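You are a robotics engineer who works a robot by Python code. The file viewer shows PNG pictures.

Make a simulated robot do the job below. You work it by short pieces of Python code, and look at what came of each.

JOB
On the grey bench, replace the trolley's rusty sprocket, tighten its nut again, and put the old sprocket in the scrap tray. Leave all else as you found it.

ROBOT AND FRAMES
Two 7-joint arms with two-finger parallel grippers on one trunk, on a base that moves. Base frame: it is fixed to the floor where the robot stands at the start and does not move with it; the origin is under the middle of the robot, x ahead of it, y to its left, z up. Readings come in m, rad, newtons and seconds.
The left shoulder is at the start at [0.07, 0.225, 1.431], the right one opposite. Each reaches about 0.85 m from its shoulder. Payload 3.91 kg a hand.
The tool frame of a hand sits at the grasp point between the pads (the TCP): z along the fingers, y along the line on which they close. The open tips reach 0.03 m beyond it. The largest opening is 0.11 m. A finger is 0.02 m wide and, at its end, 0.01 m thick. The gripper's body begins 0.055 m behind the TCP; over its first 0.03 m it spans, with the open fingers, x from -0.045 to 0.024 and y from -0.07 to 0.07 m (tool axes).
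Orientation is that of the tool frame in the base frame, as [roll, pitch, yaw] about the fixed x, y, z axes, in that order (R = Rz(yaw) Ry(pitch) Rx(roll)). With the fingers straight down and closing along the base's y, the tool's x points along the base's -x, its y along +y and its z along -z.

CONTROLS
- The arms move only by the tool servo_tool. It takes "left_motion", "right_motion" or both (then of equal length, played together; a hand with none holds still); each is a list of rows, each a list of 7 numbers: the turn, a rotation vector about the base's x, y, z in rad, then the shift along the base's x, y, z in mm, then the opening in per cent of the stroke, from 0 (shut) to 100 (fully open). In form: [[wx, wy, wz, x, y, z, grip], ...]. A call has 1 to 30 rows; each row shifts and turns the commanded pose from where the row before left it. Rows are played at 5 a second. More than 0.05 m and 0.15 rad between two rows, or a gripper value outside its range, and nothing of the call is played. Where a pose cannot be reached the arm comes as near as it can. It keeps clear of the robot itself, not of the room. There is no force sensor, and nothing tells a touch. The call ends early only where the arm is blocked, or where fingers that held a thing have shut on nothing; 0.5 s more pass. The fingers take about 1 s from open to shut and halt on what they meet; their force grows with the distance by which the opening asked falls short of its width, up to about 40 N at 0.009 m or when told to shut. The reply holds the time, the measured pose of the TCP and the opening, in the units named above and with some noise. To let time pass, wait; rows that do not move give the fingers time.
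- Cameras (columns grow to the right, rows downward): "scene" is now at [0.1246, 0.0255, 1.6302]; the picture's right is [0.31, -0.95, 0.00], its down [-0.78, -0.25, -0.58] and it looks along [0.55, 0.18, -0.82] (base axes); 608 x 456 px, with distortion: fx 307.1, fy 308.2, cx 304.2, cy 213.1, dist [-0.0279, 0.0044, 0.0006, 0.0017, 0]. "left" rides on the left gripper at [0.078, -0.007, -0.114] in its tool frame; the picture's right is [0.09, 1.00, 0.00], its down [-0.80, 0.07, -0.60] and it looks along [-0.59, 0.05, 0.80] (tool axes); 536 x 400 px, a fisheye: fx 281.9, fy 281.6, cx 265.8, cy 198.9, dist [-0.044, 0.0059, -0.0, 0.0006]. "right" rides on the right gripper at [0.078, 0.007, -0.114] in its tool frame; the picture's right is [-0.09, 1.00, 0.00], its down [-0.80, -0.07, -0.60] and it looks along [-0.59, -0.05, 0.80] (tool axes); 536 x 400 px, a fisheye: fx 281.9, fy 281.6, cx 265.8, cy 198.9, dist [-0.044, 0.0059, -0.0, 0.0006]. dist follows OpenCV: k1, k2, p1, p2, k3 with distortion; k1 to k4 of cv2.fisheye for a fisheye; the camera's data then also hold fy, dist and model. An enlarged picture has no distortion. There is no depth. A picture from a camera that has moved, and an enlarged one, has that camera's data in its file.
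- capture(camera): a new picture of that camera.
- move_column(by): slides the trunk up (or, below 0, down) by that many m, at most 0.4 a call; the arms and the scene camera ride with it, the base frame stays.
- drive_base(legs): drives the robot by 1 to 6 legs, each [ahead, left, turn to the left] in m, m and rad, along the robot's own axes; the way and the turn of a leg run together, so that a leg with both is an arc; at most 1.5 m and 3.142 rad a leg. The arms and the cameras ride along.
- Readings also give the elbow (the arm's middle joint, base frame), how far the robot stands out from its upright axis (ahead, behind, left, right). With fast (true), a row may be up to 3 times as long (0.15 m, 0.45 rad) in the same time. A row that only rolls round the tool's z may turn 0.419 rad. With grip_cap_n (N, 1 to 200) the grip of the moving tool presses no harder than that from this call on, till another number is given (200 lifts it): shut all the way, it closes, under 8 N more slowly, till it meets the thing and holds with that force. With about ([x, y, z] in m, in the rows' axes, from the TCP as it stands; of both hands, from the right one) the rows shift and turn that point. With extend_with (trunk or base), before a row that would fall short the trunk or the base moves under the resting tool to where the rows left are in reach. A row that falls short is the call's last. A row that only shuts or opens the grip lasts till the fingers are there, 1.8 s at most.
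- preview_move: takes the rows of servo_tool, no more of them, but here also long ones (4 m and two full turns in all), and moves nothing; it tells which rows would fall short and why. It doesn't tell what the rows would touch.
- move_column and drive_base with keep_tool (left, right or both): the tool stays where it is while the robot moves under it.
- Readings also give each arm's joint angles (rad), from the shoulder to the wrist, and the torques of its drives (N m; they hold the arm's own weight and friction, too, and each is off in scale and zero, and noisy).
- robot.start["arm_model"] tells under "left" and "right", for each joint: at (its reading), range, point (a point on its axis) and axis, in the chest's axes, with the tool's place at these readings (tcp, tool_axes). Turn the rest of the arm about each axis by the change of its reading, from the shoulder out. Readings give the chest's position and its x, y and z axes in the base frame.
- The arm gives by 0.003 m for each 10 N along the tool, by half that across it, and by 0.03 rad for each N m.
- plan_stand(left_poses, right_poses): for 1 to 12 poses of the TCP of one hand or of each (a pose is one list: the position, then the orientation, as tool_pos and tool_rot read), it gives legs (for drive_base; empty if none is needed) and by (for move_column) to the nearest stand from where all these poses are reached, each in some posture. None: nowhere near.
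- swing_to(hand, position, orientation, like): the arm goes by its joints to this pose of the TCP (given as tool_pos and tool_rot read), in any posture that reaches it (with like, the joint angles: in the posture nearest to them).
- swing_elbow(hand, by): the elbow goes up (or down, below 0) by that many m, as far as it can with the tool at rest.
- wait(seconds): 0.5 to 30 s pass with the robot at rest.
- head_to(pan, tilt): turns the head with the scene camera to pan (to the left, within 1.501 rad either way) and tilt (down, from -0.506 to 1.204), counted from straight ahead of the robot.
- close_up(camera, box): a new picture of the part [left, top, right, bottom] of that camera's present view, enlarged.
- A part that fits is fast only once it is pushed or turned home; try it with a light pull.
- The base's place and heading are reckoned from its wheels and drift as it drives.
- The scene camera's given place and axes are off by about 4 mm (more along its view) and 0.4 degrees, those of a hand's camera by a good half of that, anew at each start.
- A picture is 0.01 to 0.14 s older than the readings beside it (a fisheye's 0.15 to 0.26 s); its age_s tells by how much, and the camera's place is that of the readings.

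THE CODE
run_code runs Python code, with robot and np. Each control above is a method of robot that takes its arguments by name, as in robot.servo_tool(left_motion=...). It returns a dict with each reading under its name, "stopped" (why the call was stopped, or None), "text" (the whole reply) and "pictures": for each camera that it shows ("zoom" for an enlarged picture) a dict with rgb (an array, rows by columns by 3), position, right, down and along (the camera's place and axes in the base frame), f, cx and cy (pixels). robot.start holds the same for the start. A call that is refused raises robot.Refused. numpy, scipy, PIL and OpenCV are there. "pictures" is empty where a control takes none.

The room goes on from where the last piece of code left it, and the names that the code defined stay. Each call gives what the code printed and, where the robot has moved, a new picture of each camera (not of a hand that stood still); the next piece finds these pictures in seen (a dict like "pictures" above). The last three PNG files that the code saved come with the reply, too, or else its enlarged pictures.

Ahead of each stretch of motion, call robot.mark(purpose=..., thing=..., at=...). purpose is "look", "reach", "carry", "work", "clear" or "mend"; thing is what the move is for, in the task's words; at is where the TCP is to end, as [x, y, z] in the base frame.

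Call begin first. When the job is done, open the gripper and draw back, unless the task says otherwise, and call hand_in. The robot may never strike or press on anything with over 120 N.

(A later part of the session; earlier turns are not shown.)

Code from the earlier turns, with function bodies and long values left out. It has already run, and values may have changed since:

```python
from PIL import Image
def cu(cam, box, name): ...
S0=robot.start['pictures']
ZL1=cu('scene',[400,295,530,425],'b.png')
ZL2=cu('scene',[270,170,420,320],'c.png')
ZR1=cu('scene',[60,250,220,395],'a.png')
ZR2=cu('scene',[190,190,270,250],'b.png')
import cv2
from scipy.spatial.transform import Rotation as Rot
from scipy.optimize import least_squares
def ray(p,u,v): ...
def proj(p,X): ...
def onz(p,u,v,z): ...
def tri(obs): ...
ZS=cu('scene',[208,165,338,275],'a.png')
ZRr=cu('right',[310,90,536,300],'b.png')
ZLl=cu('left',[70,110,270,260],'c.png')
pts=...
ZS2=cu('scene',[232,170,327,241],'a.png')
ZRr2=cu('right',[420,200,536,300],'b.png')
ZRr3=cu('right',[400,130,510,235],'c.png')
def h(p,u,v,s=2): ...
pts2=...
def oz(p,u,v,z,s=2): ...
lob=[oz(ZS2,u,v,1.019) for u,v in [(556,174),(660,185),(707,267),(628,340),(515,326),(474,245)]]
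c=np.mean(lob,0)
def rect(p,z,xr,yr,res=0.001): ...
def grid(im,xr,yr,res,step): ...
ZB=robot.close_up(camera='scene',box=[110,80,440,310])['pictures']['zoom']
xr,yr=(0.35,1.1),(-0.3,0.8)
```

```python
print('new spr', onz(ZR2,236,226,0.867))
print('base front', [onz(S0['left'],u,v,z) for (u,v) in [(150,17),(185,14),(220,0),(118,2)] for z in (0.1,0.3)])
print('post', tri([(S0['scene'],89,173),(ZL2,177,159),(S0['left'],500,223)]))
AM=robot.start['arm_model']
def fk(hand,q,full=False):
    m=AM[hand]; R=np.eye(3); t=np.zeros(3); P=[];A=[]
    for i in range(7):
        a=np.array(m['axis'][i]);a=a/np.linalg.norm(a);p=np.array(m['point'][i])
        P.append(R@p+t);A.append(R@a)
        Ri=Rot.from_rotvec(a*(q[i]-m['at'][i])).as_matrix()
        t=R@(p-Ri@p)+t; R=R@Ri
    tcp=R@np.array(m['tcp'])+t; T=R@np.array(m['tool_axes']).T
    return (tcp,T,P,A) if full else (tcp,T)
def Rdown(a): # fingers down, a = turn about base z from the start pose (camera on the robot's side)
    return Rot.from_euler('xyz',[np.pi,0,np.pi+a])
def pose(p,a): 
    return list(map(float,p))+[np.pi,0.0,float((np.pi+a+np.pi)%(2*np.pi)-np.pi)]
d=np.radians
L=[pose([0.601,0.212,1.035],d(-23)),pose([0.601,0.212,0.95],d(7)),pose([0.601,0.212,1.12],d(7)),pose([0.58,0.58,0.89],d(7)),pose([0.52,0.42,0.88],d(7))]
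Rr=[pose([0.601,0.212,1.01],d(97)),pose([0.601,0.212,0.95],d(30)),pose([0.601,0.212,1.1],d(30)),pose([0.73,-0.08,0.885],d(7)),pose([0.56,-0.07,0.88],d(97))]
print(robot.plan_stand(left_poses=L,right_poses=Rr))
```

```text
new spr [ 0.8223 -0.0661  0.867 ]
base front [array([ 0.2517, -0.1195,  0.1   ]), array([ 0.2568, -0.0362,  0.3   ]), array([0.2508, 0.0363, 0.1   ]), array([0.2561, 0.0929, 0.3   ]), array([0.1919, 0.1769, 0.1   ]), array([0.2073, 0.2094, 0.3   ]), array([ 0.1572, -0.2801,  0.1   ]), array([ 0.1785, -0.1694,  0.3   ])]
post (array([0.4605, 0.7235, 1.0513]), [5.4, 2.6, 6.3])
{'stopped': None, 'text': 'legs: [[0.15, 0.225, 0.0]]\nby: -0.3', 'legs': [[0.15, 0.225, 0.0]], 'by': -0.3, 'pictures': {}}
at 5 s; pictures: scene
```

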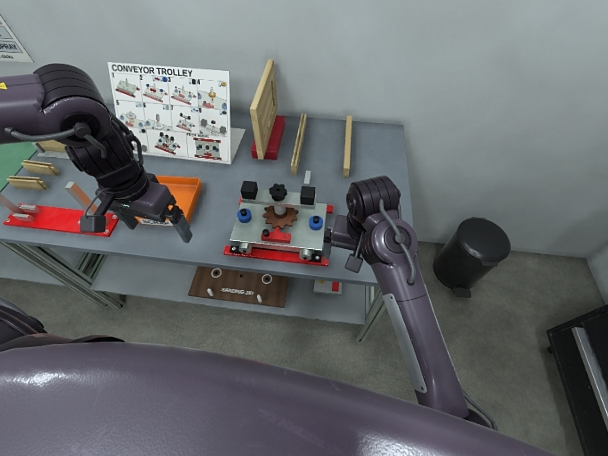

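```python
print('jig corner',tri([(S0['scene'],198,287),(S0['left'],341,85),(S0['right'],456,65)]), tri([(S0['scene'],292,305),(S0['left'],217,87),(S0['right'],342,69)]))
print('shelf edge',onz(S0['scene'],368,326,0.52),onz(S0['scene'],104,276,0.52))
def ik(hand,p,Rm,q0,w=0.02):
    rg=np.array(AM[hand]['range'])
    def f(q):
        t,T=fk(hand,q)
        m=np.minimum(q-rg[:,0],rg[:,1]-q)
        return np.r_[(t-p)*10,Rot.from_matrix(T@Rm.T).as_rotvec()*2,w*np.maximum(0,0.5-m)[:6],0.002*(q-q0)]
    s=least_squares(f,np.clip(q0,rg[:,0]+1e-3,rg[:,1]-1e-3),bounds=(rg[:,0],rg[:,1]),max_nfev=60)
    t,T,P,A=fk(hand,s.x,True)
    return s.x,np.linalg.norm(s.fun[:6])/10,P[3]
def test(stand,zc,hand,lst):
    Rz=Rot.from_euler('z',stand[2]); q=np.array(AM[hand]['at'])
    o=np.array([stand[0],stand[1],zc])
    for n,p,a in lst:
        q,e,el=ik(hand,Rz.inv().apply(np.array(p)-o),(Rz.inv()*Rdown(d(a))).as_matrix(),q)
        print('  ',hand,n,np.round(q,2),'err %.4f'%e,'elbow',np.round(Rz.apply(el)+o,2))
for zc in (1.33,1.23):
    print(zc)
    st=(0.15,0.13,d(7))
    test(st,zc,'left',[('above',[0.601,0.212,1.12],7),('nut',[0.601,0.212,1.035],-53),('spr',[0.601,0.212,0.95],7),('park',[0.54,0.42,0.88],7),('tray',[0.58,0.58,0.89],7)])
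    test(st,zc,'right',[('above',[0.601,0.212,1.1],97),('bar',[0.601,0.212,1.01],97),('park',[0.6,-0.07,0.88],7),('new',[0.822,-0.066,0.885],7),('spr',[0.601,0.212,0.95],30)])
```

```text
jig corner (array([0.4695, 0.6372, 0.3326]), [5.7, 4.5, 3.3]) (array([0.5266, 0.2151, 0.3072]), [6.1, 3.1, 3.1])
shelf edge [ 0.4766 -0.0986  0.52  ] [0.3444 0.9189 0.52  ]
1.33
   left above [-1.15  2.57  1.25  1.94 -1.14  0.27  2.97] err 0.0547 elbow [0.41 0.53 1.43]
   left nut [-1.15  2.57  1.    1.99 -0.87  0.15  1.92] err 0.0720 elbow [0.41 0.54 1.43]
   left spr [-1.15  2.57  0.76  2.01 -0.6   0.05  2.92] err 0.1052 elbow [0.41 0.54 1.42]
   left park [-1.15  2.57  0.31  1.91 -0.43  0.04  2.7 ] err 0.0356 elbow [0.41 0.54 1.42]
   left tray [-1.15  2.57  0.05  1.57 -0.26  0.32  2.54] err 0.0203 elbow [0.4  0.55 1.42]
   right above [ 0.35 -0.22 -0.54  1.79  0.   -2.01 -1.  ] err 0.0484 elbow [0.35 0.   1.06]
   right bar [ 0.33 -0.21 -0.54  1.63  0.   -2.01 -1.  ] err 0.0032 elbow [ 0.34 -0.    1.06]
   right park [-0.06  0.06 -0.04  1.8   0.35 -1.75 -0.3 ] err 0.0000 elbow [ 0.25 -0.11  1.03]
   right new [ 0.76  0.06  0.06  0.71  0.01 -1.48 -0.09] err 0.0000 elbow [ 0.47 -0.08  1.13]
   right spr [ 0.33 -0.13 -0.68  1.52  0.37 -1.88 -0.08] err 0.0000 elbow [ 0.35 -0.02  1.06]
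1.23
   left above [-1.15  2.57  1.53  1.87 -1.43  0.38  2.93] err 0.0530 elbow [0.41 0.53 1.34]
   left nut [-1.15  2.57  1.29  1.93 -1.19  0.28  1.92] err 0.0532 elbow [0.41 0.53 1.33]
   left spr [-1.15  2.57  1.04  1.98 -0.92  0.17  2.97] err 0.0678 elbow [0.41 0.54 1.33]
   left park [-1.07  2.44  0.58  1.96 -0.84  0.13  2.68] err 0.0000 elbow [0.38 0.57 1.33]
   left tray [-1.    2.31  0.38  1.61 -0.81  0.35  2.26] err 0.0000 elbow [0.35 0.6  1.33]
   right above [ 0.44 -0.27 -0.52  1.9  -0.   -2.01 -1.  ] err 0.0949 elbow [0.37 0.02 0.98]
   right bar [ 0.36 -0.22 -0.53  1.81 -0.   -2.01 -1.  ] err 0.0533 elbow [0.35 0.   0.96]
   right park [ 0.    0.    0.07  2.01  0.   -2.01 -0.07] err 0.0030 elbow [ 0.27 -0.09  0.93]
   right new [ 0.76  0.06  0.06  0.99  0.02 -1.76 -0.1 ] err 0.0000 elbow [ 0.46 -0.08  1.03]
   right spr [ 0.34 -0.21 -0.54  1.71  0.   -2.01  0.17] err 0.0237 elbow [ 0.35 -0.    0.96]
at 5 s; pictures: none, as the robot has not moved
```

```python
import time
def rotm(a,t):
    K=np.array([[0,-a[2],a[1]],[a[2],0,-a[0]],[-a[1],a[0],0]])
    return np.eye(3)+np.sin(t)[:,None,None]*K+(1-np.cos(t))[:,None,None]*(K@K)
def fkb(hand,Q):
    m=AM[hand]; n=len(Q); R=np.tile(np.eye(3),(n,1,1)); t=np.zeros((n,3)); P=[];A=[]
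    for i in range(7):
        a=np.array(m['axis'][i]);a=a/np.linalg.norm(a);p=np.array(m['point'][i])
        P.append(R@p+t);A.append(R@a)
        Ri=rotm(a,Q[:,i]-m['at'][i])
        t=np.einsum('nij,nj->ni',R,p-Ri@p)+t; R=R@Ri
    return R@np.array(m['tcp'])+t, R@np.array(m['tool_axes']).T, np.stack(P,1), np.stack(A,1)
def ikb(hand,p,Rm,Q=None,n=150,it=60):
    rg=np.array(AM[hand]['range'])
    if Q is None: Q=np.random.RandomState(0).uniform(rg[:,0],rg[:,1],(n,7))
    for k in range(it):
        t,T,P,A=fkb(hand,Q)
        e=np.c_[p-t,0.2*Rot.from_matrix(Rm@T.transpose(0,2,1)).as_rotvec()]
        J=np.concatenate([np.cross(A,t[:,None]-P),0.2*A],2).transpose(0,2,1)
        dq=np.einsum('nji,nj->ni',J,np.linalg.solve(J@J.transpose(0,2,1)+1e-4*np.eye(6),e[...,None])[...,0])
        dq*=np.minimum(1,0.4/np.abs(dq).max(1,keepdims=True).clip(1e-9))
        Q=Q+dq; Q[:,6]=(Q[:,6]+np.pi)%(2*np.pi)-np.pi
        Q[:,:6]=np.clip(Q[:,:6],rg[:6,0],rg[:6,1])
    ok=np.linalg.norm(e,axis=1)<1e-3
    mg=np.minimum(Q-rg[:,0],rg[:,1]-Q)[:,:6].min(1)
    return Q[ok],mg[ok],P[ok][:,3]
def test(stand,zc,hand,lst):
    Rz=Rot.from_euler('z',stand[2]); o=np.array([stand[0],stand[1],zc])
    for n,p,a in lst:
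        Q,mg,el=ikb(hand,Rz.inv().apply(np.array(p)-o),(Rz.inv()*Rdown(d(a))).as_matrix())
        if len(Q)==0: print('  ',hand,n,'none');continue
        i=mg.argmax()
        print('  ',hand,n,len(Q),np.round(Q[i],2),'m %.2f'%mg[i],'elbow',np.round(Rz.apply(el[i])+o,2))
for zc in (1.43,1.33,1.23):
    print(zc)
    st=(0.15,0.13,d(7))
    test(st,zc,'left',[('above',[0.601,0.212,1.10],7),('nut',[0.601,0.212,1.035],-53),('spr',[0.601,0.212,0.95],7),('park',[0.54,0.42,0.88],7),('tray',[0.58,0.58,0.89],7)])
    test(st,zc,'right',[('above',[0.601,0.212,1.08],97),('bar',[0.601,0.212,1.01],97),('park',[0.6,-0.07,0.88],7),('new',[0.822,-0.066,0.885],7),('spr',[0.601,0.212,0.95],30)])
```

```text
1.43
   left above 37 [ 1.86  0.17 -2.17  1.64 -1.01  0.25  3.03] m 0.40 elbow [0.47 0.43 1.51]
   left nut 72 [ 1.67  0.15 -2.17  1.53 -0.99  0.13  1.9 ] m 0.40 elbow [0.48 0.42 1.45]
   left spr 76 [ 1.33  0.17 -1.99  1.28 -1.07 -0.1   2.71] m 0.40 elbow [0.47 0.43 1.35]
   left park 105 [ 1.16  0.72 -1.97  1.43 -0.86 -0.22  2.27] m 0.59 elbow [0.38 0.57 1.33]
   left tray 111 [ 0.26  0.25  0.34  1.09 -0.75 -1.37  0.34] m 0.64 elbow [0.27 0.45 1.16]
   right above 46 [ 1.69  0.04 -2.03  1.45 -1.13  0.18  1.42] m 0.33 elbow [ 0.54 -0.04  1.46]
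   right bar 80 [ 1.53 -0.01 -2.08  1.31 -1.07  0.09  1.35] m 0.40 elbow [ 0.54 -0.03  1.41]
   right park 106 [ 1.16  0.74 -1.97  1.44 -0.86 -0.21  2.25] m 0.60 elbow [ 0.48 -0.25  1.33]
   right new none
   right spr 73 [ 1.33 -0.02 -2.02  1.13 -1.07 -0.03  2.37] m 0.38 elbow [ 0.53 -0.03  1.35]
1.33
   left above 31 [ 2.17  0.17 -2.21  1.74 -0.96  0.5   3.11] m 0.36 elbow [0.43 0.42 1.49]
   left nut 28 [ 1.95  0.18 -2.16  1.68 -1.02  0.32  2.  ] m 0.41 elbow [0.46 0.43 1.43]
   left spr 63 [ 1.72  0.16 -2.17  1.56 -1.    0.15  2.97] m 0.40 elbow [0.48 0.43 1.36]
   left park 83 [ 1.43  0.85 -2.03  1.72 -1.02 -0.17  2.42] m 0.44 elbow [0.37 0.6  1.29]
   left tray 98 [ 1.41  0.99 -1.96  1.35 -1.05  0.03  1.96] m 0.42 elbow [0.33 0.62 1.3 ]
   right above 24 [ 2.09 -0.01 -2.17  1.6  -0.95  0.51  1.6 ] m 0.39 elbow [ 0.5  -0.04  1.47]
   right bar 26 [ 1.76  0.05 -2.01  1.49 -1.16  0.23  1.44] m 0.31 elbow [ 0.54 -0.05  1.38]
   right park 83 [ 1.44  0.86 -2.05  1.72 -1.02 -0.16  2.4 ] m 0.45 elbow [ 0.47 -0.28  1.29]
   right new 106 [ 0.81  0.13  0.03  0.63 -0.48 -1.43  0.36] m 0.53 elbow [ 0.48 -0.1   1.14]
   right spr 57 [ 1.69 -0.02 -2.15  1.42 -1.01  0.21  2.63] m 0.39 elbow [ 0.54 -0.03  1.36]
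1.23
   left above 31 [ 2.2   0.25 -1.93  1.66 -1.33  0.59  2.94] m 0.14 elbow [0.42 0.44 1.4 ]
   left nut 26 [ 2.19  0.2  -2.12  1.73 -1.07  0.54  2.02] m 0.40 elbow [0.43 0.43 1.4 ]
   left spr 34 [ 1.97  0.19 -2.13  1.69 -1.05  0.34  3.05] m 0.42 elbow [0.46 0.43 1.34]
   left park 50 [ 1.69  0.93 -2.02  1.91 -1.21 -0.05  2.53] m 0.26 elbow [0.35 0.61 1.25]
   left tray 68 [ 1.84  1.04 -2.22  1.54 -1.16  0.15  2.05] m 0.31 elbow [0.32 0.63 1.26]
   right above 23 [ 2.27  0.04 -2.07  1.58 -1.09  0.69  1.54] m 0.37 elbow [ 0.48 -0.05  1.42]
   right bar 26 [ 2.14  0.01 -2.14  1.61 -1.    0.56  1.59] m 0.41 elbow [ 0.5  -0.04  1.38]
   right park 50 [ 1.7   0.95 -2.04  1.91 -1.21 -0.04  2.51] m 0.26 elbow [ 0.46 -0.3   1.25]
   right new 104 [ 1.6   0.28 -2.25  0.65 -1.16  0.54  2.05] m 0.31 elbow [ 0.54 -0.12  1.23]
   right spr 34 [ 1.98  0.01 -2.14  1.57 -1.01  0.41  2.73] m 0.41 elbow [ 0.52 -0.04  1.34]
at 5 s; pictures: none, as the robot has not moved
```

```python
def test(stand,zc,hand,lst):
    Rz=Rot.from_euler('z',stand[2]); o=np.array([stand[0],stand[1],zc])
    for n,p,a in lst:
        Q,mg,el=ikb(hand,Rz.inv().apply(np.array(p)-o),(Rz.inv()*Rdown(d(a))).as_matrix(),n=250)
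        k=(Q[:,2]<-1.2)&(Q[:,1]<1.5); Q,mg,el=Q[k],mg[k],el[k]
        if len(Q)==0: print('  ',hand,n,'none');continue
        i=mg.argmax()
        print('  ',hand,n,len(Q),np.round(Q[i],2),'m %.2f'%mg[i],'elbow',np.round(Rz.apply(el[i])+o,2))
for zc in (1.38,1.34):
    print(zc)
    st=(0.17,0.14,d(7))
    test(st,zc,'left',[('above',[0.601,0.212,1.10],7),('nut',[0.601,0.212,1.035],-53),('spr',[0.601,0.212,0.95],7),('park',[0.54,0.42,0.88],7),('tray',[0.58,0.58,0.89],7),('wait',[0.54,0.45,1.08],-53)])
    test(st,zc,'right',[('above',[0.601,0.212,1.08],97),('bar',[0.601,0.212,1.01],97),('park',[0.6,-0.07,0.88],97),('new',[0.822,-0.066,0.885],60),('newup',[0.822,-0.066,0.985],60),('spr',[0.601,0.212,0.95],97),('wait',[0.58,-0.1,1.1],97)])
```

```text
1.38
   left above 63 [ 1.99  0.19 -2.12  1.76 -1.03  0.32  3.12] m 0.43 elbow [0.48 0.44 1.49]
   left nut 58 [ 1.83  0.16 -2.17  1.69 -0.99  0.2   2.04] m 0.39 elbow [0.49 0.43 1.45]
   left spr 67 [ 1.54  0.16 -2.11  1.51 -1.03  0.    2.93] m 0.44 elbow [0.5  0.44 1.36]
   left park 45 [ 1.3   0.81 -2.03  1.67 -0.93 -0.24  2.39] m 0.53 elbow [0.39 0.6  1.31]
   left tray 47 [ 1.31  0.97 -1.99  1.34 -0.93 -0.    1.97] m 0.54 elbow [0.36 0.62 1.33]
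   left wait 36 [ 2.06  0.98 -2.3   2.05 -1.17  0.09  1.52] m 0.26 elbow [0.34 0.63 1.45]
   right above 51 [ 1.96  0.03 -2.15  1.65 -0.98  0.34  1.61] m 0.41 elbow [ 0.54 -0.04  1.48]
   right bar 55 [ 1.77  0.   -2.19  1.55 -0.95  0.22  1.55] m 0.37 elbow [ 0.55 -0.03  1.43]
   right park 39 [ 1.29  0.87 -2.02  1.67 -0.93 -0.24  0.76] m 0.54 elbow [ 0.48 -0.27  1.31]
   right new 36 [ 1.22  0.1  -2.44  0.22 -0.86  0.7   1.21] m 0.12 elbow [ 0.54 -0.06  1.26]
   right newup 42 [ 1.54  0.35 -2.21  0.76 -1.07  0.43  1.17] m 0.36 elbow [ 0.56 -0.13  1.36]
   right spr 56 [ 1.54  0.02 -2.12  1.41 -1.02  0.06  1.41] m 0.42 elbow [ 0.56 -0.03  1.36]
   right wait 18 [ 2.08  1.14 -2.23  2.15 -1.31  0.07  0.95] m 0.16 elbow [ 0.42 -0.33  1.44]
1.34
   left above 60 [ 2.1   0.19 -2.12  1.79 -1.03  0.42  3.14] m 0.44 elbow [0.46 0.44 1.48]
   left nut 55 [ 1.92  0.18 -2.13  1.74 -1.03  0.26  2.05] m 0.43 elbow [0.49 0.44 1.43]
   left spr 68 [ 1.68  0.16 -2.15  1.6  -1.01  0.1   3.01] m 0.42 elbow [0.5  0.43 1.36]
   left park 46 [ 1.4   0.86 -2.04  1.77 -1.   -0.22  2.45] m 0.46 elbow [0.39 0.61 1.3 ]
   left tray 45 [ 1.45  1.02 -2.05  1.44 -0.99  0.01  2.01] m 0.48 elbow [0.35 0.63 1.31]
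   left wait 37 [ 2.16  0.99 -2.28  2.08 -1.25  0.18  1.53] m 0.22 elbow [0.33 0.63 1.43]
   right above 48 [ 2.04  0.05 -2.11  1.68 -1.01  0.42  1.62] m 0.45 elbow [ 0.53 -0.04  1.47]
   right bar 54 [ 1.84  0.04 -2.12  1.61 -1.03  0.25  1.56] m 0.44 elbow [ 0.55 -0.04  1.41]
   right park 33 [ 1.38  0.93 -2.    1.77 -1.01 -0.22  0.81] m 0.45 elbow [ 0.48 -0.28  1.29]
   right new 35 [ 1.33  0.23 -2.13  0.43 -1.07  0.42  1.03] m 0.40 elbow [ 0.55 -0.09  1.26]
   right newup 37 [ 1.65  0.39 -2.25  0.87 -1.09  0.47  1.21] m 0.31 elbow [ 0.56 -0.14  1.35]
   right spr 55 [ 1.61  0.06 -2.06  1.49 -1.09  0.08  1.44] m 0.37 elbow [ 0.56 -0.04  1.34]
   right wait 15 [ 2.35  1.09 -2.4   2.19 -1.29  0.21  0.98] m 0.17 elbow [ 0.41 -0.32  1.44]
at 5 s; pictures: none, as the robot has not moved
```

```python
def chest(st):
    return np.array(st['chest position']), np.array(st['chest axes']).T
def best(hand,p,a,o,C,R=None):
    Rm=(Rdown(d(a)) if R is None else R).as_matrix()
    Q,mg,el=ikb(hand,C.T@(np.array(p)-o),C.T@Rm,n=300)
    k=(Q[:,2]<-1.2)&(Q[:,1]<1.5); Q,mg=Q[k],mg[k]
    return Q[mg.argmax()],mg.max()
def showpath(hand,q0,q1,o,C):
    Q=q0+np.linspace(0,1,9)[:,None]*(q1-q0); t,T,P,A=fkb(hand,Q)
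    for i in range(9): print('  tcp',np.round(C@t[i]+o,2),'z',np.round(C@T[i][:,2],2),'elbow',np.round(C@P[i,3]+o,2))
o,C=chest(robot.start)
qR,m=best('right',[0.47,-0.25,1.19],90,o,C);print(qR,m)
showpath('right',np.array(AM['right']['at']),qR,o,C)
o2=np.array([0.17,0.14,1.34]);C2=Rot.from_euler('z',d(7)).as_matrix()
qL,m=best('left',[0.601,0.212,1.13],-143,o2,C2);print(qL,m)
showpath('left',np.array(AM['left']['at']),qL,o2,C2)
o2=np.array([0.17,0.14,1.43])
qL,m=best('left',[0.601,0.212,1.21],-143,o2,C2);print(qL,m)
showpath('left',np.array(AM['left']['at']),qL,o2,C2)
```

```text
[ 2.1418  0.8085 -2.256   1.8539 -1.2241  0.2986  0.9637] 0.2420030628657981
  tcp [ 0.44 -0.01  1.06] z [ 0.  0. -1.] elbow [ 0.14 -0.18  1.14]
  tcp [0.52 0.04 1.14] z [ 0.48  0.04 -0.88] elbow [ 0.21 -0.21  1.16]
  tcp [0.55 0.1  1.2 ] z [ 0.73  0.22 -0.65] elbow [ 0.26 -0.24  1.2 ]
  tcp [0.54 0.14 1.22] z [ 0.75  0.41 -0.52] elbow [ 0.31 -0.28  1.26]
  tcp [0.53 0.13 1.21] z [ 0.65  0.52 -0.56] elbow [ 0.34 -0.31  1.32]
  tcp [0.53 0.07 1.17] z [ 0.52  0.47 -0.71] elbow [ 0.34 -0.34  1.39]
  tcp [ 0.53 -0.03  1.15] z [ 0.39  0.3  -0.87] elbow [ 0.33 -0.37  1.45]
  tcp [ 0.51 -0.15  1.16] z [ 0.22  0.1  -0.97] elbow [ 0.3 -0.4  1.5]
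  tcp [ 0.47 -0.25  1.19] z [-0. -0. -1.] elbow [ 0.26 -0.43  1.54]
[ 2.1778  0.2017 -2.1091  1.802  -1.0438  0.4925  0.522 ] 0.4223058775448667
  tcp [0.48 0.55 1.07] z [ 0.  0. -1.] elbow [0.23 0.65 1.43]
  tcp [0.48 0.53 1.06] z [ 0.09 -0.22 -0.97] elbow [0.19 0.67 1.38]
  tcp [0.51 0.47 1.05] z [ 0.15 -0.44 -0.88] elbow [0.2  0.67 1.31]
  tcp [0.55 0.38 1.06] z [ 0.14 -0.63 -0.77] elbow [0.24 0.66 1.27]
  tcp [0.57 0.29 1.09] z [ 0.04 -0.73 -0.69] elbow [0.31 0.64 1.25]
  tcp [0.57 0.21 1.11] z [-0.1  -0.71 -0.7 ] elbow [0.38 0.6  1.28]
  tcp [0.56 0.17 1.12] z [-0.18 -0.57 -0.8 ] elbow [0.44 0.56 1.34]
  tcp [0.56 0.17 1.12] z [-0.15 -0.32 -0.94] elbow [0.47 0.5  1.42]
  tcp [0.6  0.21 1.13] z [ 0. -0. -1.] elbow [0.45 0.44 1.5 ]
[ 2.1734  0.189  -2.1366  1.8047 -1.0094  0.4812  0.5351] 0.42902825988776483
  tcp [0.48 0.55 1.16] z [ 0.  0. -1.] elbow [0.23 0.65 1.52]
  tcp [0.48 0.53 1.14] z [ 0.09 -0.22 -0.97] elbow [0.19 0.67 1.47]
  tcp [0.51 0.47 1.14] z [ 0.15 -0.45 -0.88] elbow [0.2  0.67 1.4 ]
  tcp [0.55 0.38 1.15] z [ 0.14 -0.63 -0.76] elbow [0.24 0.66 1.36]
  tcp [0.57 0.29 1.17] z [ 0.04 -0.73 -0.68] elbow [0.31 0.64 1.34]
  tcp [0.57 0.21 1.2 ] z [-0.1  -0.71 -0.69] elbow [0.39 0.6  1.36]
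  tcp [0.56 0.16 1.2 ] z [-0.19 -0.57 -0.8 ] elbow [0.44 0.56 1.43]
  tcp [0.56 0.16 1.2 ] z [-0.16 -0.32 -0.93] elbow [0.47 0.5  1.51]
  tcp [0.6  0.21 1.21] z [ 0. -0. -1.] elbow [0.45 0.44 1.59]
at 5 s; pictures: none, as the robot has not moved
```

```python
def brief(r):
    for k in ('stopped','time_s','left_tool_pos','left_tool_rot','left_gripper_width','left_joint angles','left_joint torques','right_tool_pos','right_tool_rot','right_gripper_width','right_joint angles','right_joint torques'):
        if k in r: print(k,r[k])
robot.mark(purpose='reach', thing='trolley', at=[0.47,-0.25,1.19])
ps=pose([0.47,-0.25,1.19],d(90))
r=robot.swing_to(hand='right',position=ps[:3],orientation=ps[3:],like=[float(x) for x in qR])
brief(r)
if r['stopped'] is None and r['right_tool_pos'][2]>1.17:
    robot.mark(purpose='reach', thing='trolley', at=[0.667,-0.05,1.19])
    r=robot.drive_base(legs=[[0.178,0.134,0.12]])
    print(r['text'])
```

```text
stopped None
time_s 9.9
left_tool_pos [0.36, 0.3727, 1.1552]
left_tool_rot [-3.14, -0.001, 3.141]
left_gripper_width 0.1099
left_joint angles [-0.337, 1.908, 0.12, 2.157, -1.199, 0.138, 2.262]
left_joint torques [8.7, 10.27, 6.63, -1.44, -0.05, 0.03, 0.08]
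right_tool_pos [0.4701, -0.2491, 1.1899]
right_tool_rot [3.14, 0.002, -1.572]
right_gripper_width 0.11
right_joint angles [2.101, 0.845, -2.185, 1.869, -1.276, 0.269, 0.958]
right_joint torques [13.96, -2.31, 8.01, -1.73, -0.11, 0.03, -0.07]
time_s: 12.4
left_tool_pos: [0.4868, 0.5556, 1.1542]
left_tool_rot: [-3.139, -0.005, -3.022]
left_gripper_width: 0.1099
left_joint angles: [-0.337, 1.908, 0.12, 2.157, -1.199, 0.138, 2.262]
left_joint torques: [8.69, 10.07, 6.44, -0.91, -0.12, -0.01, 0.08]
left_elbow: [0.2344, 0.6588, 1.5185]
right_tool_pos: [0.6693, -0.0478, 1.19]
right_tool_rot: [3.137, 0.001, -1.455]
right_gripper_width: 0.11
right_joint angles: [2.103, 0.845, -2.185, 1.869, -1.276, 0.269, 0.96]
right_joint torques: [13.97, -2.26, 8.04, -1.72, -0.14, 0.02, -0.05]
right_elbow: [0.4784, -0.263, 1.5271]
trunk travel left (down, up): [-0.926, 0.014]
robot x, y, heading: [0.1743, 0.1459, 0.122]
stands out: [0.542, 0.265, 0.588, 0.516]
chest position: [0.1785, 0.1457, 1.4318]
chest axes: [[0.993, 0.1179, -0.0048], [-0.118, 0.993, -0.0014], [0.0046, 0.002, 1.0]]
head pan, tilt: [0.251, 0.949]
at 12 s; pictures: scene, right, left
```

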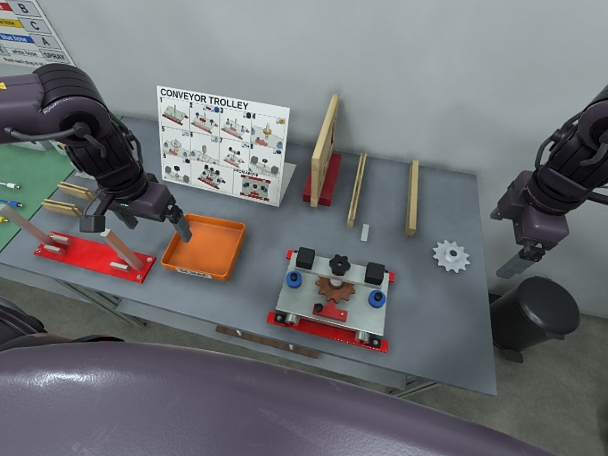

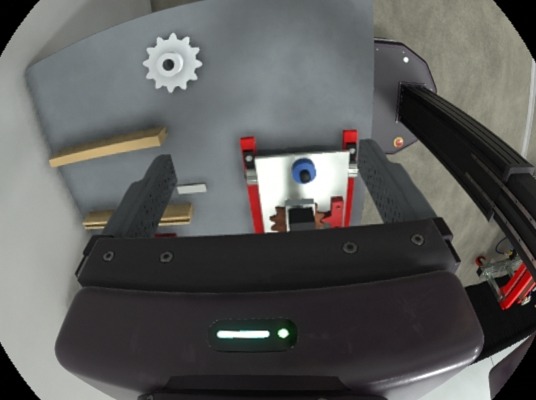

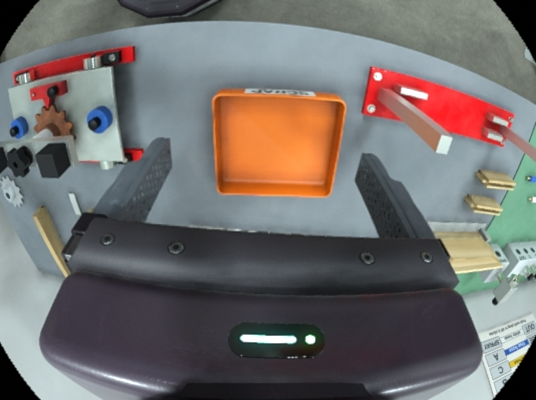

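```python
def state():
    return robot.capture(camera='scene')
def cu2(cam,box,name,s=2,gamma=1.0):
    r=robot.close_up(camera=cam,box=[int(round(b)) for b in box]); p=r['pictures']['zoom']; p['cam']=cam
    p['st']={k:v for k,v in r.items() if k not in('pictures','text')}
    a=p['rgb'] if gamma==1 else (255*(p['rgb']/255.)**gamma).astype(np.uint8)
    if name:
        im=Image.fromarray(a); im.resize((im.width*s,im.height*s),Image.BICUBIC).save(name)
    return p
V1=dict(seen)
A_s=cu2('scene',[258,240,402,358],'a.png',gamma=0.8)
A_r=cu2('right',[230,115,370,245],'b.png',gamma=0.8)
A_l=cu2('left',[0,40,150,190],'c.png',gamma=0.8)
print(A_l['st'])
```

```text
{'stopped': None, '0.90 times; it has an f, cx and cy of its own': ''}
at 12 s; pictures: a.png, b.png, c.png
```

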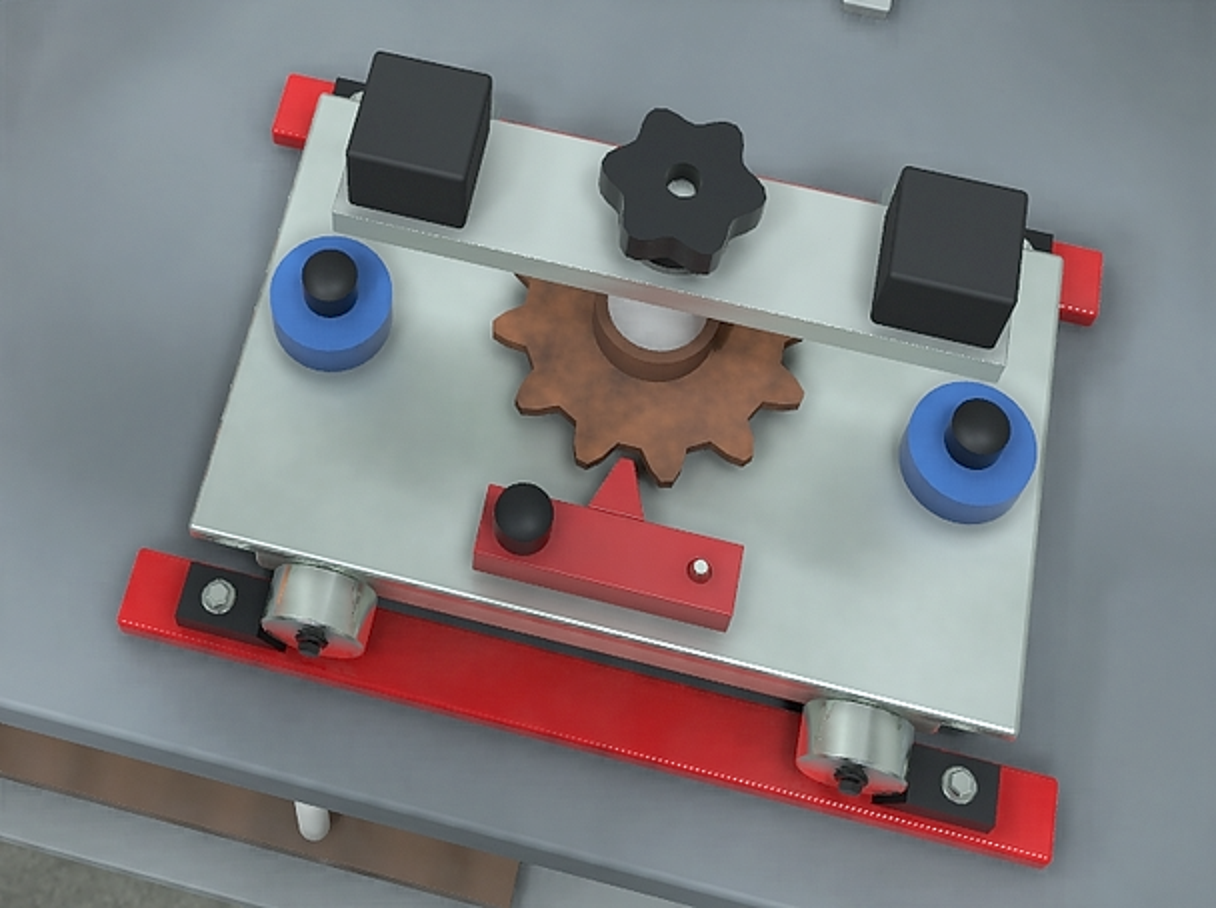

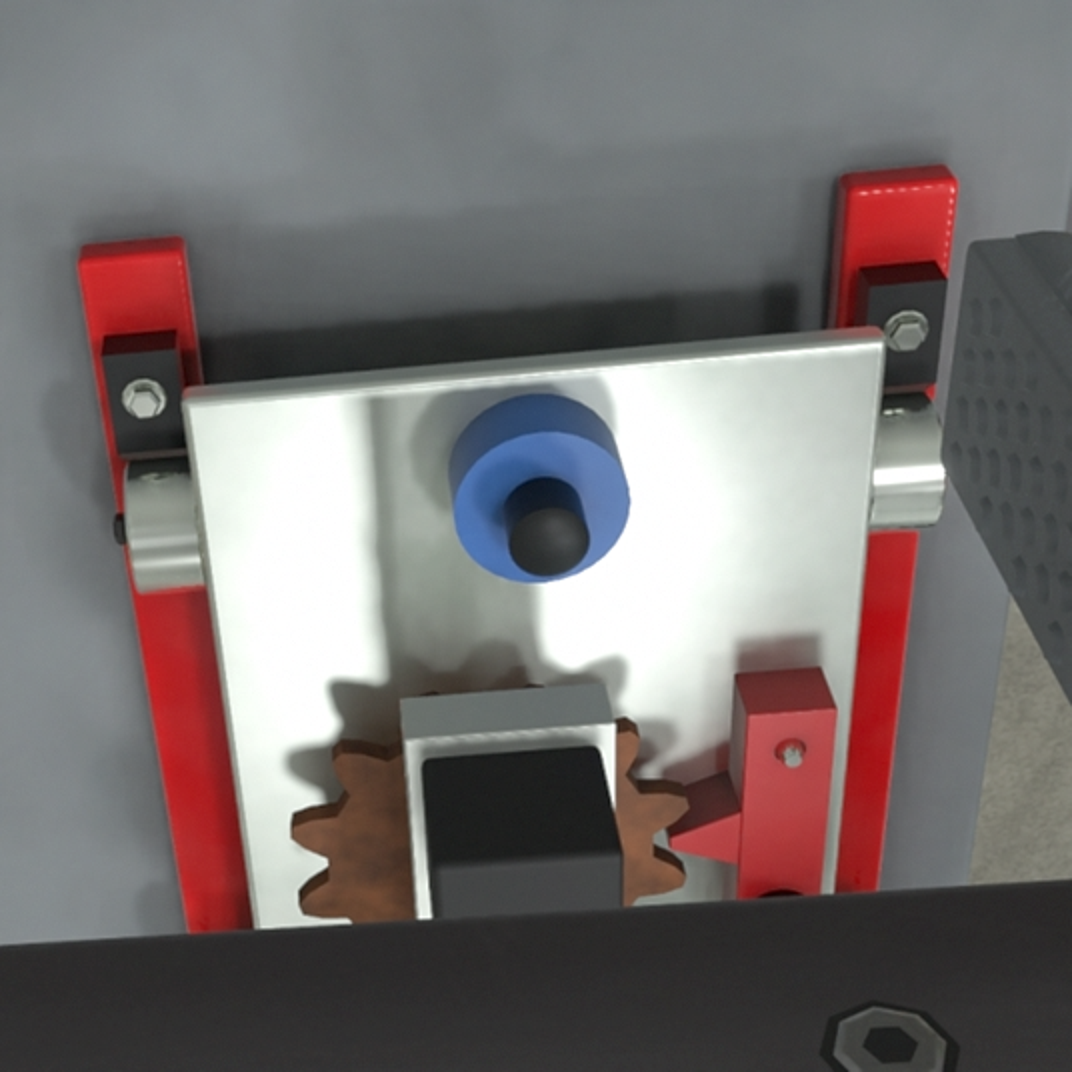

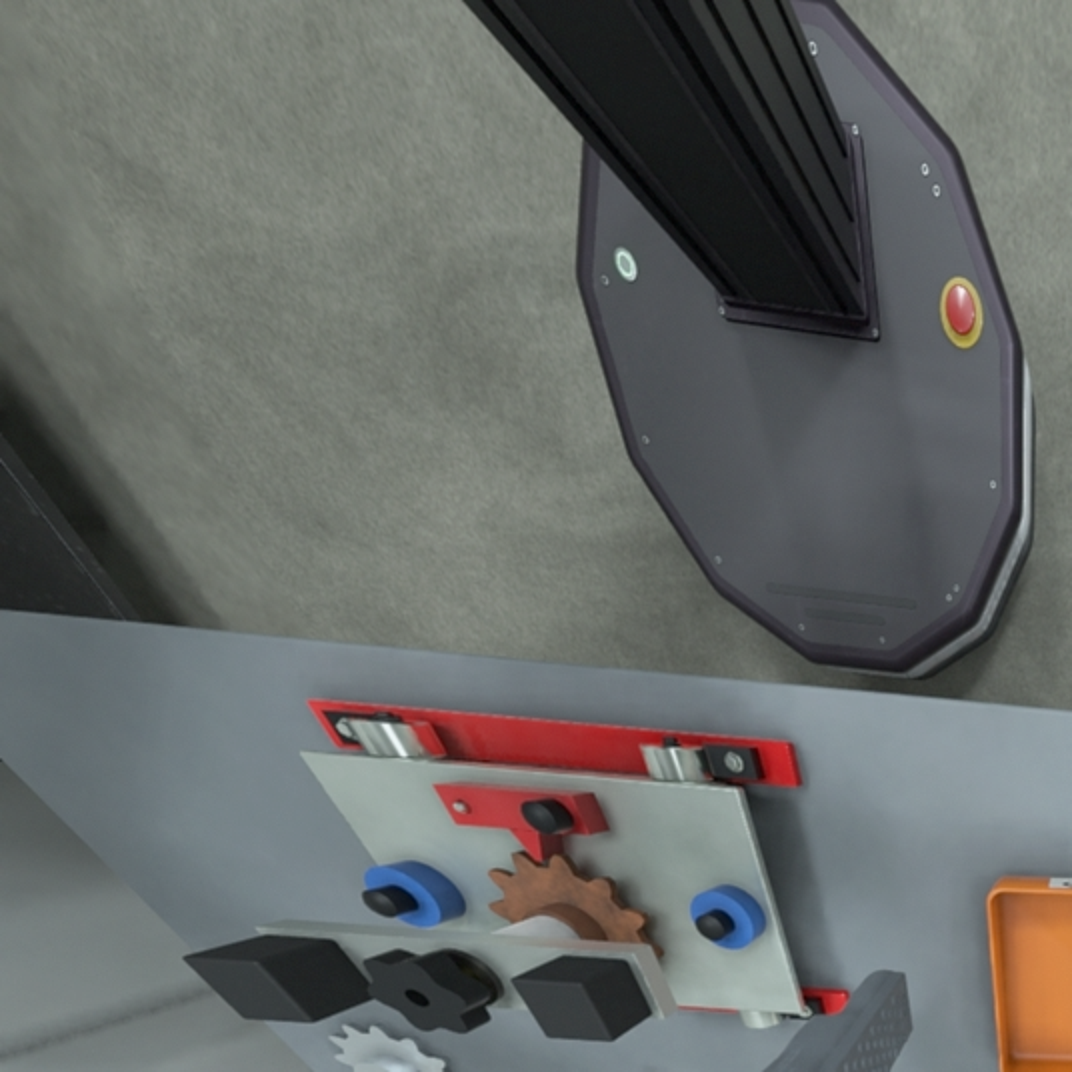

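```python
OBS={
'nut':[h(A_s,685,179),h(A_l,417,998)],
'boltL':[h(A_s,217,595),h(A_l,733,763)],
'boltR':[h(A_s,961,784),h(A_r,907,333)],
'pin':[h(A_s,701,567),h(A_r,793,759),h(A_l,458,807)],
'pawlNR':[h(A_s,733,616),h(A_r,836,708),h(A_l,434,784)],
'pawlFR':[h(A_s,744,545),h(A_r,747,714),h(A_l,457,823)],
'pawltip':[h(A_s,627,459),h(A_r,670,837)],
'barNRtop':[h(A_s,1005,364),h(A_r,615,722),h(A_l,256,929)],
'barNLtop':[h(A_s,332,212),h(A_l,630,952)],
'plateFR':[h(A_s,1064,256),h(A_r,186,403)],
'plateNR':[h(A_s,1017,730),h(A_r,884,340),h(A_l,300,752)],
}
for k,o in OBS.items(): print(k,*tri(o))
N_s=cu2('scene',[415,229,487,283],'a.png')
N_r=cu2('right',[135,26,211,102],'b.png')
A_l2=cu2('left',[0,130,80,190],'c.png',gamma=0.6)
```

```text
nut [0.6026 0.2128 1.0235] [0.5, 0.5]
boltL [0.4835 0.3157 0.8781] [0.3, 0.3]
boltR [0.5141 0.083  0.8742] [0.2, 0.2]
pin [0.5333 0.175  0.9221] [1.2, 1.1, 1.2]
pawlNR [0.5242 0.1622 0.9176] [0.9, 1.0, 1.0]
pawlFR [0.5454 0.1648 0.9175] [1.0, 1.1, 1.3]
pawltip [0.5587 0.2071 0.9143] [0.3, 0.3]
barNRtop [0.5963 0.1114 0.9932] [1.9, 1.2, 1.7]
barNLtop [0.5687 0.3078 0.9949] [0.1, 0.1]
plateFR [0.6841 0.0932 0.8976] [0.3, 0.3]
plateNR [0.5277 0.073  0.9002] [1.5, 1.1, 1.2]
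at 12 s; pictures: a.png, b.png, c.png
```

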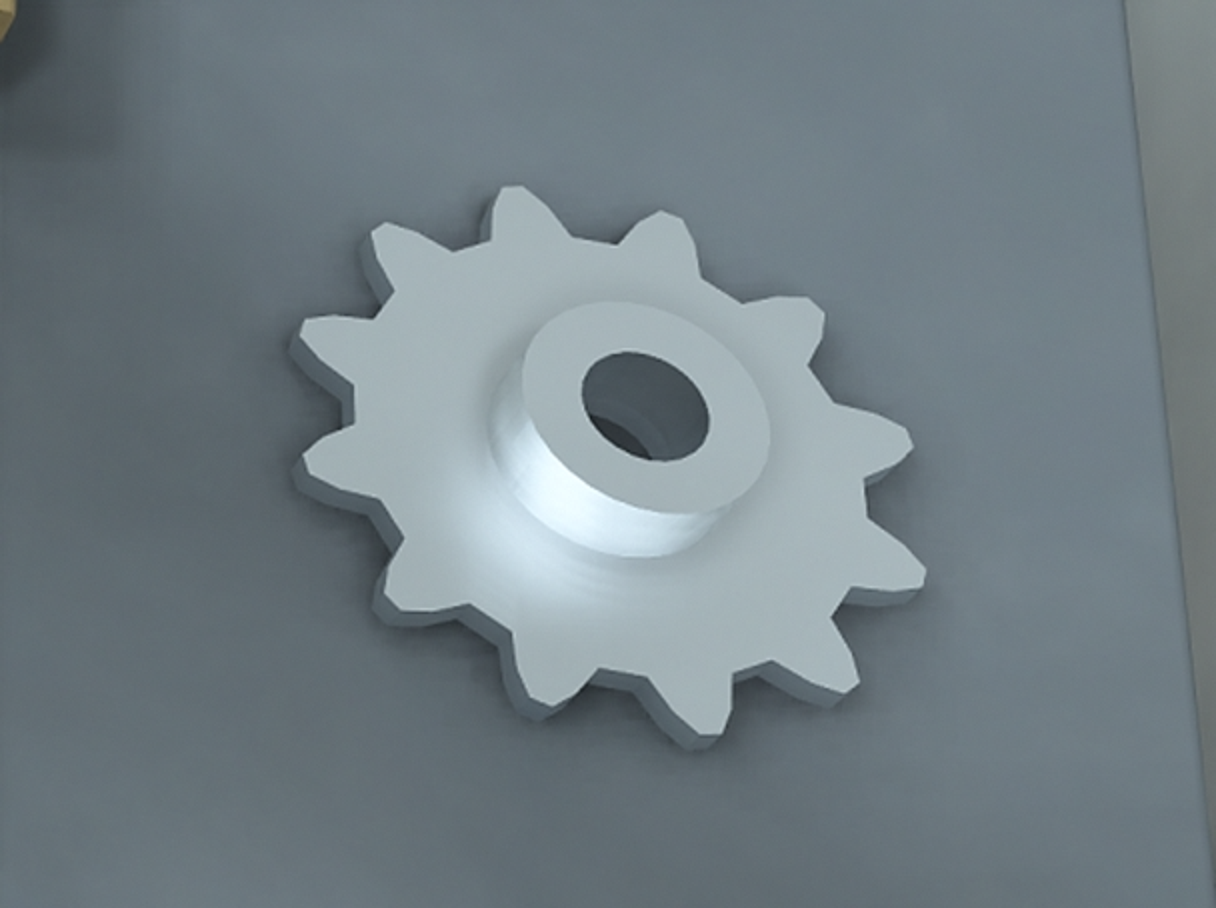

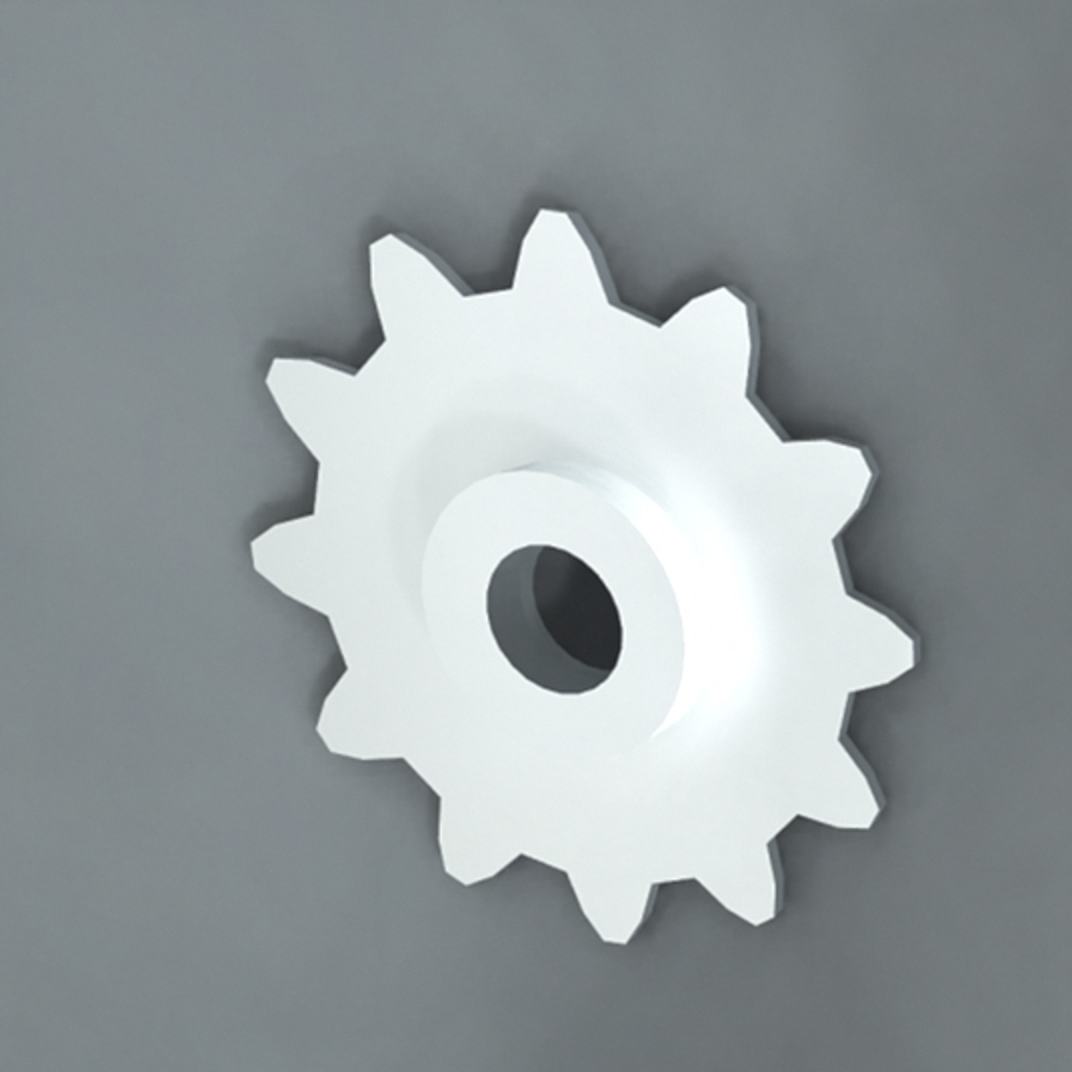

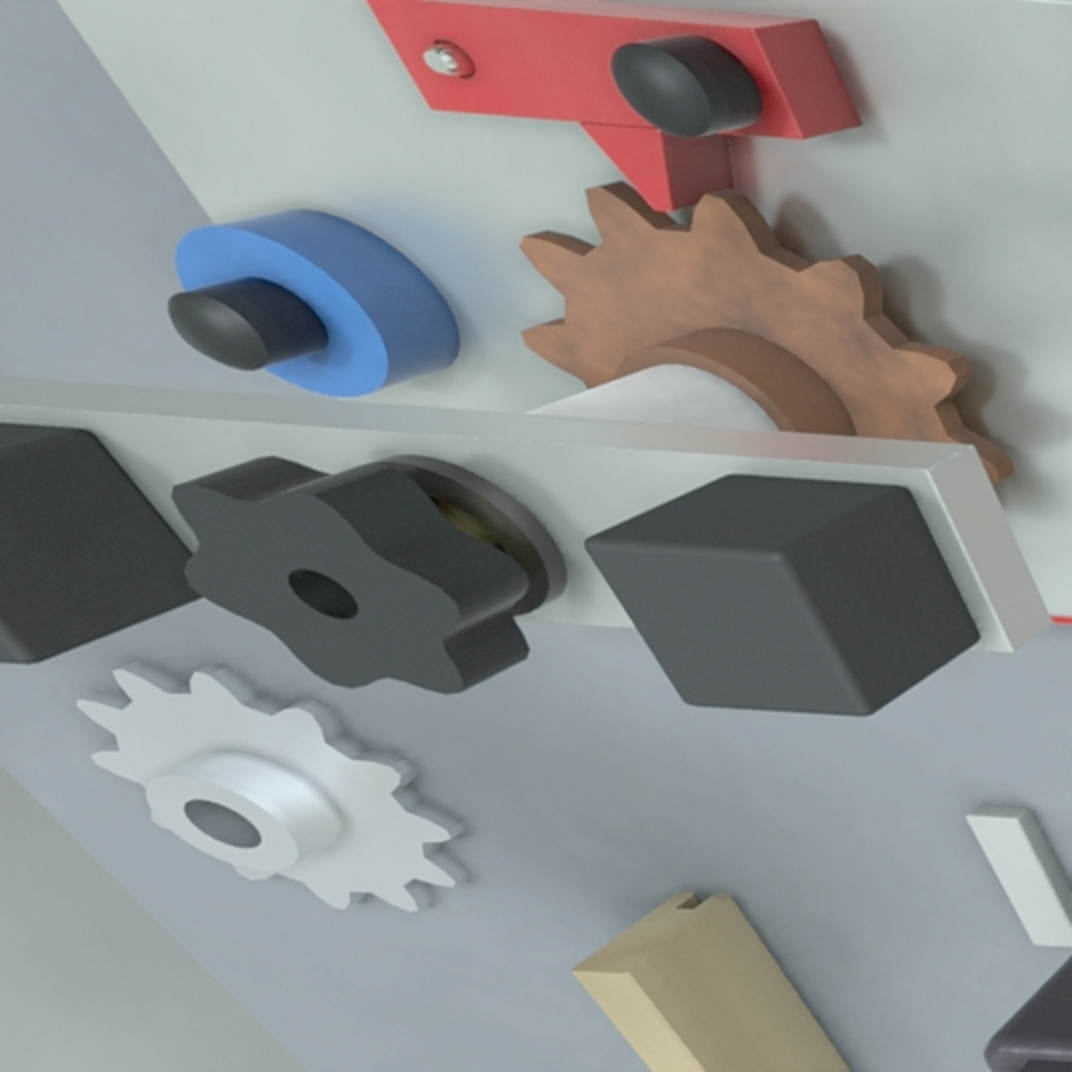

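```python
OBS['newbore']=[h(N_s,646,406),h(N_r,555,619),h(A_l2,222,823)]
print(tri(OBS['newbore']))
OBS['nut']=[h(A_s,685,179),h(A_l2,323,593)]
o,C=chest(r)
qL,m=best('left',[0.602,0.2125,1.21],-143,o,C);print(qL,m)
robot.mark(purpose='reach', thing='nut', at=[0.602,0.2125,1.12])
ps=pose([0.602,0.2125,1.21],d(-143))
r=robot.swing_to(hand='left',position=ps[:3],orientation=ps[3:],like=[float(x) for x in qL])
brief(r)
if r['stopped'] is None and r['left_tool_pos'][2]>1.2:
    r=robot.move_column(by=-0.09); print(r['text'])
```

```text
(array([ 0.8217, -0.0645,  0.8754]), [2.6, 1.0, 2.0])
[ 2.1648  0.1963 -2.1109  1.8266 -1.0297  0.4617  0.5547] 0.4364157592381013
stopped None
time_s 18.2
left_tool_pos [0.6022, 0.2124, 1.2098]
left_tool_rot [3.14, 0.004, 0.647]
left_gripper_width 0.1099
left_joint angles [2.135, 0.223, -2.065, 1.836, -1.08, 0.438, 0.545]
left_joint torques [15.79, 3.76, 6.37, -3.19, -0.08, -0.06, 0.13]
right_tool_pos [0.6685, -0.0512, 1.1893]
right_tool_rot [3.14, 0.004, -1.458]
right_gripper_width 0.11
right_joint angles [2.105, 0.846, -2.185, 1.873, -1.278, 0.269, 0.962]
right_joint torques [13.74, -2.79, 7.85, -2.05, -0.02, 0.1, -0.05]
time_s: 19.9
left_tool_pos: [0.6002, 0.2124, 1.1212]
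left_tool_rot: [3.14, 0.004, 0.647]
left_gripper_width: 0.1099
left_joint angles: [2.14, 0.222, -2.07, 1.836, -1.073, 0.442, 0.546]
left_joint torques: [14.91, 2.54, 6.41, -3.58, 0.07, -0.14, 0.13]
left_elbow: [0.4629, 0.452, 1.4888]
right_tool_pos: [0.6686, -0.0512, 1.0995]
right_tool_rot: [-3.141, 0.004, -1.458]
right_gripper_width: 0.11
right_joint angles: [2.103, 0.846, -2.183, 1.873, -1.276, 0.267, 0.962]
right_joint torques: [13.42, -2.32, 7.83, -1.81, -0.08, -0.01, -0.06]
right_elbow: [0.4798, -0.2614, 1.4397]
trunk travel left (down, up): [-0.836, 0.104]
robot x, y, heading: [0.1742, 0.1458, 0.122]
stands out: [0.54, 0.265, 0.339, 0.519]
chest position: [0.1781, 0.1424, 1.3419]
chest axes: [[0.993, 0.1178, -0.004], [-0.1178, 0.993, 0.001], [0.0041, -0.0005, 1.0]]
head pan, tilt: [0.251, 0.949]
at 20 s; pictures: scene, right, left
```

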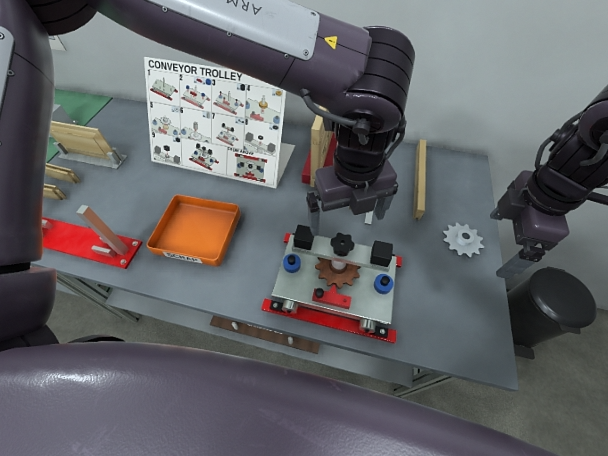

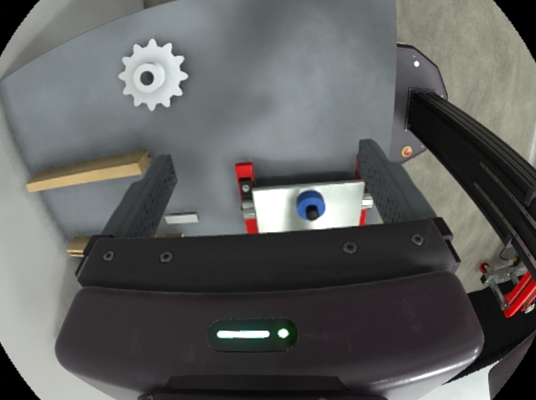

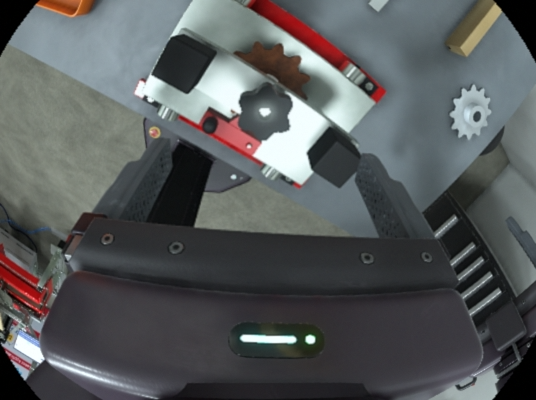

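```python
B_l=cu2('left',[195,45,345,195],'a.png',gamma=0.7)
B_l2=cu2('left',[320,30,510,190],'b.png',gamma=0.8)
B_s=cu2('scene',[255,222,415,348],'c.png',gamma=0.7)
```

```text
at 20 s; pictures: a.png, b.png, c.png
```

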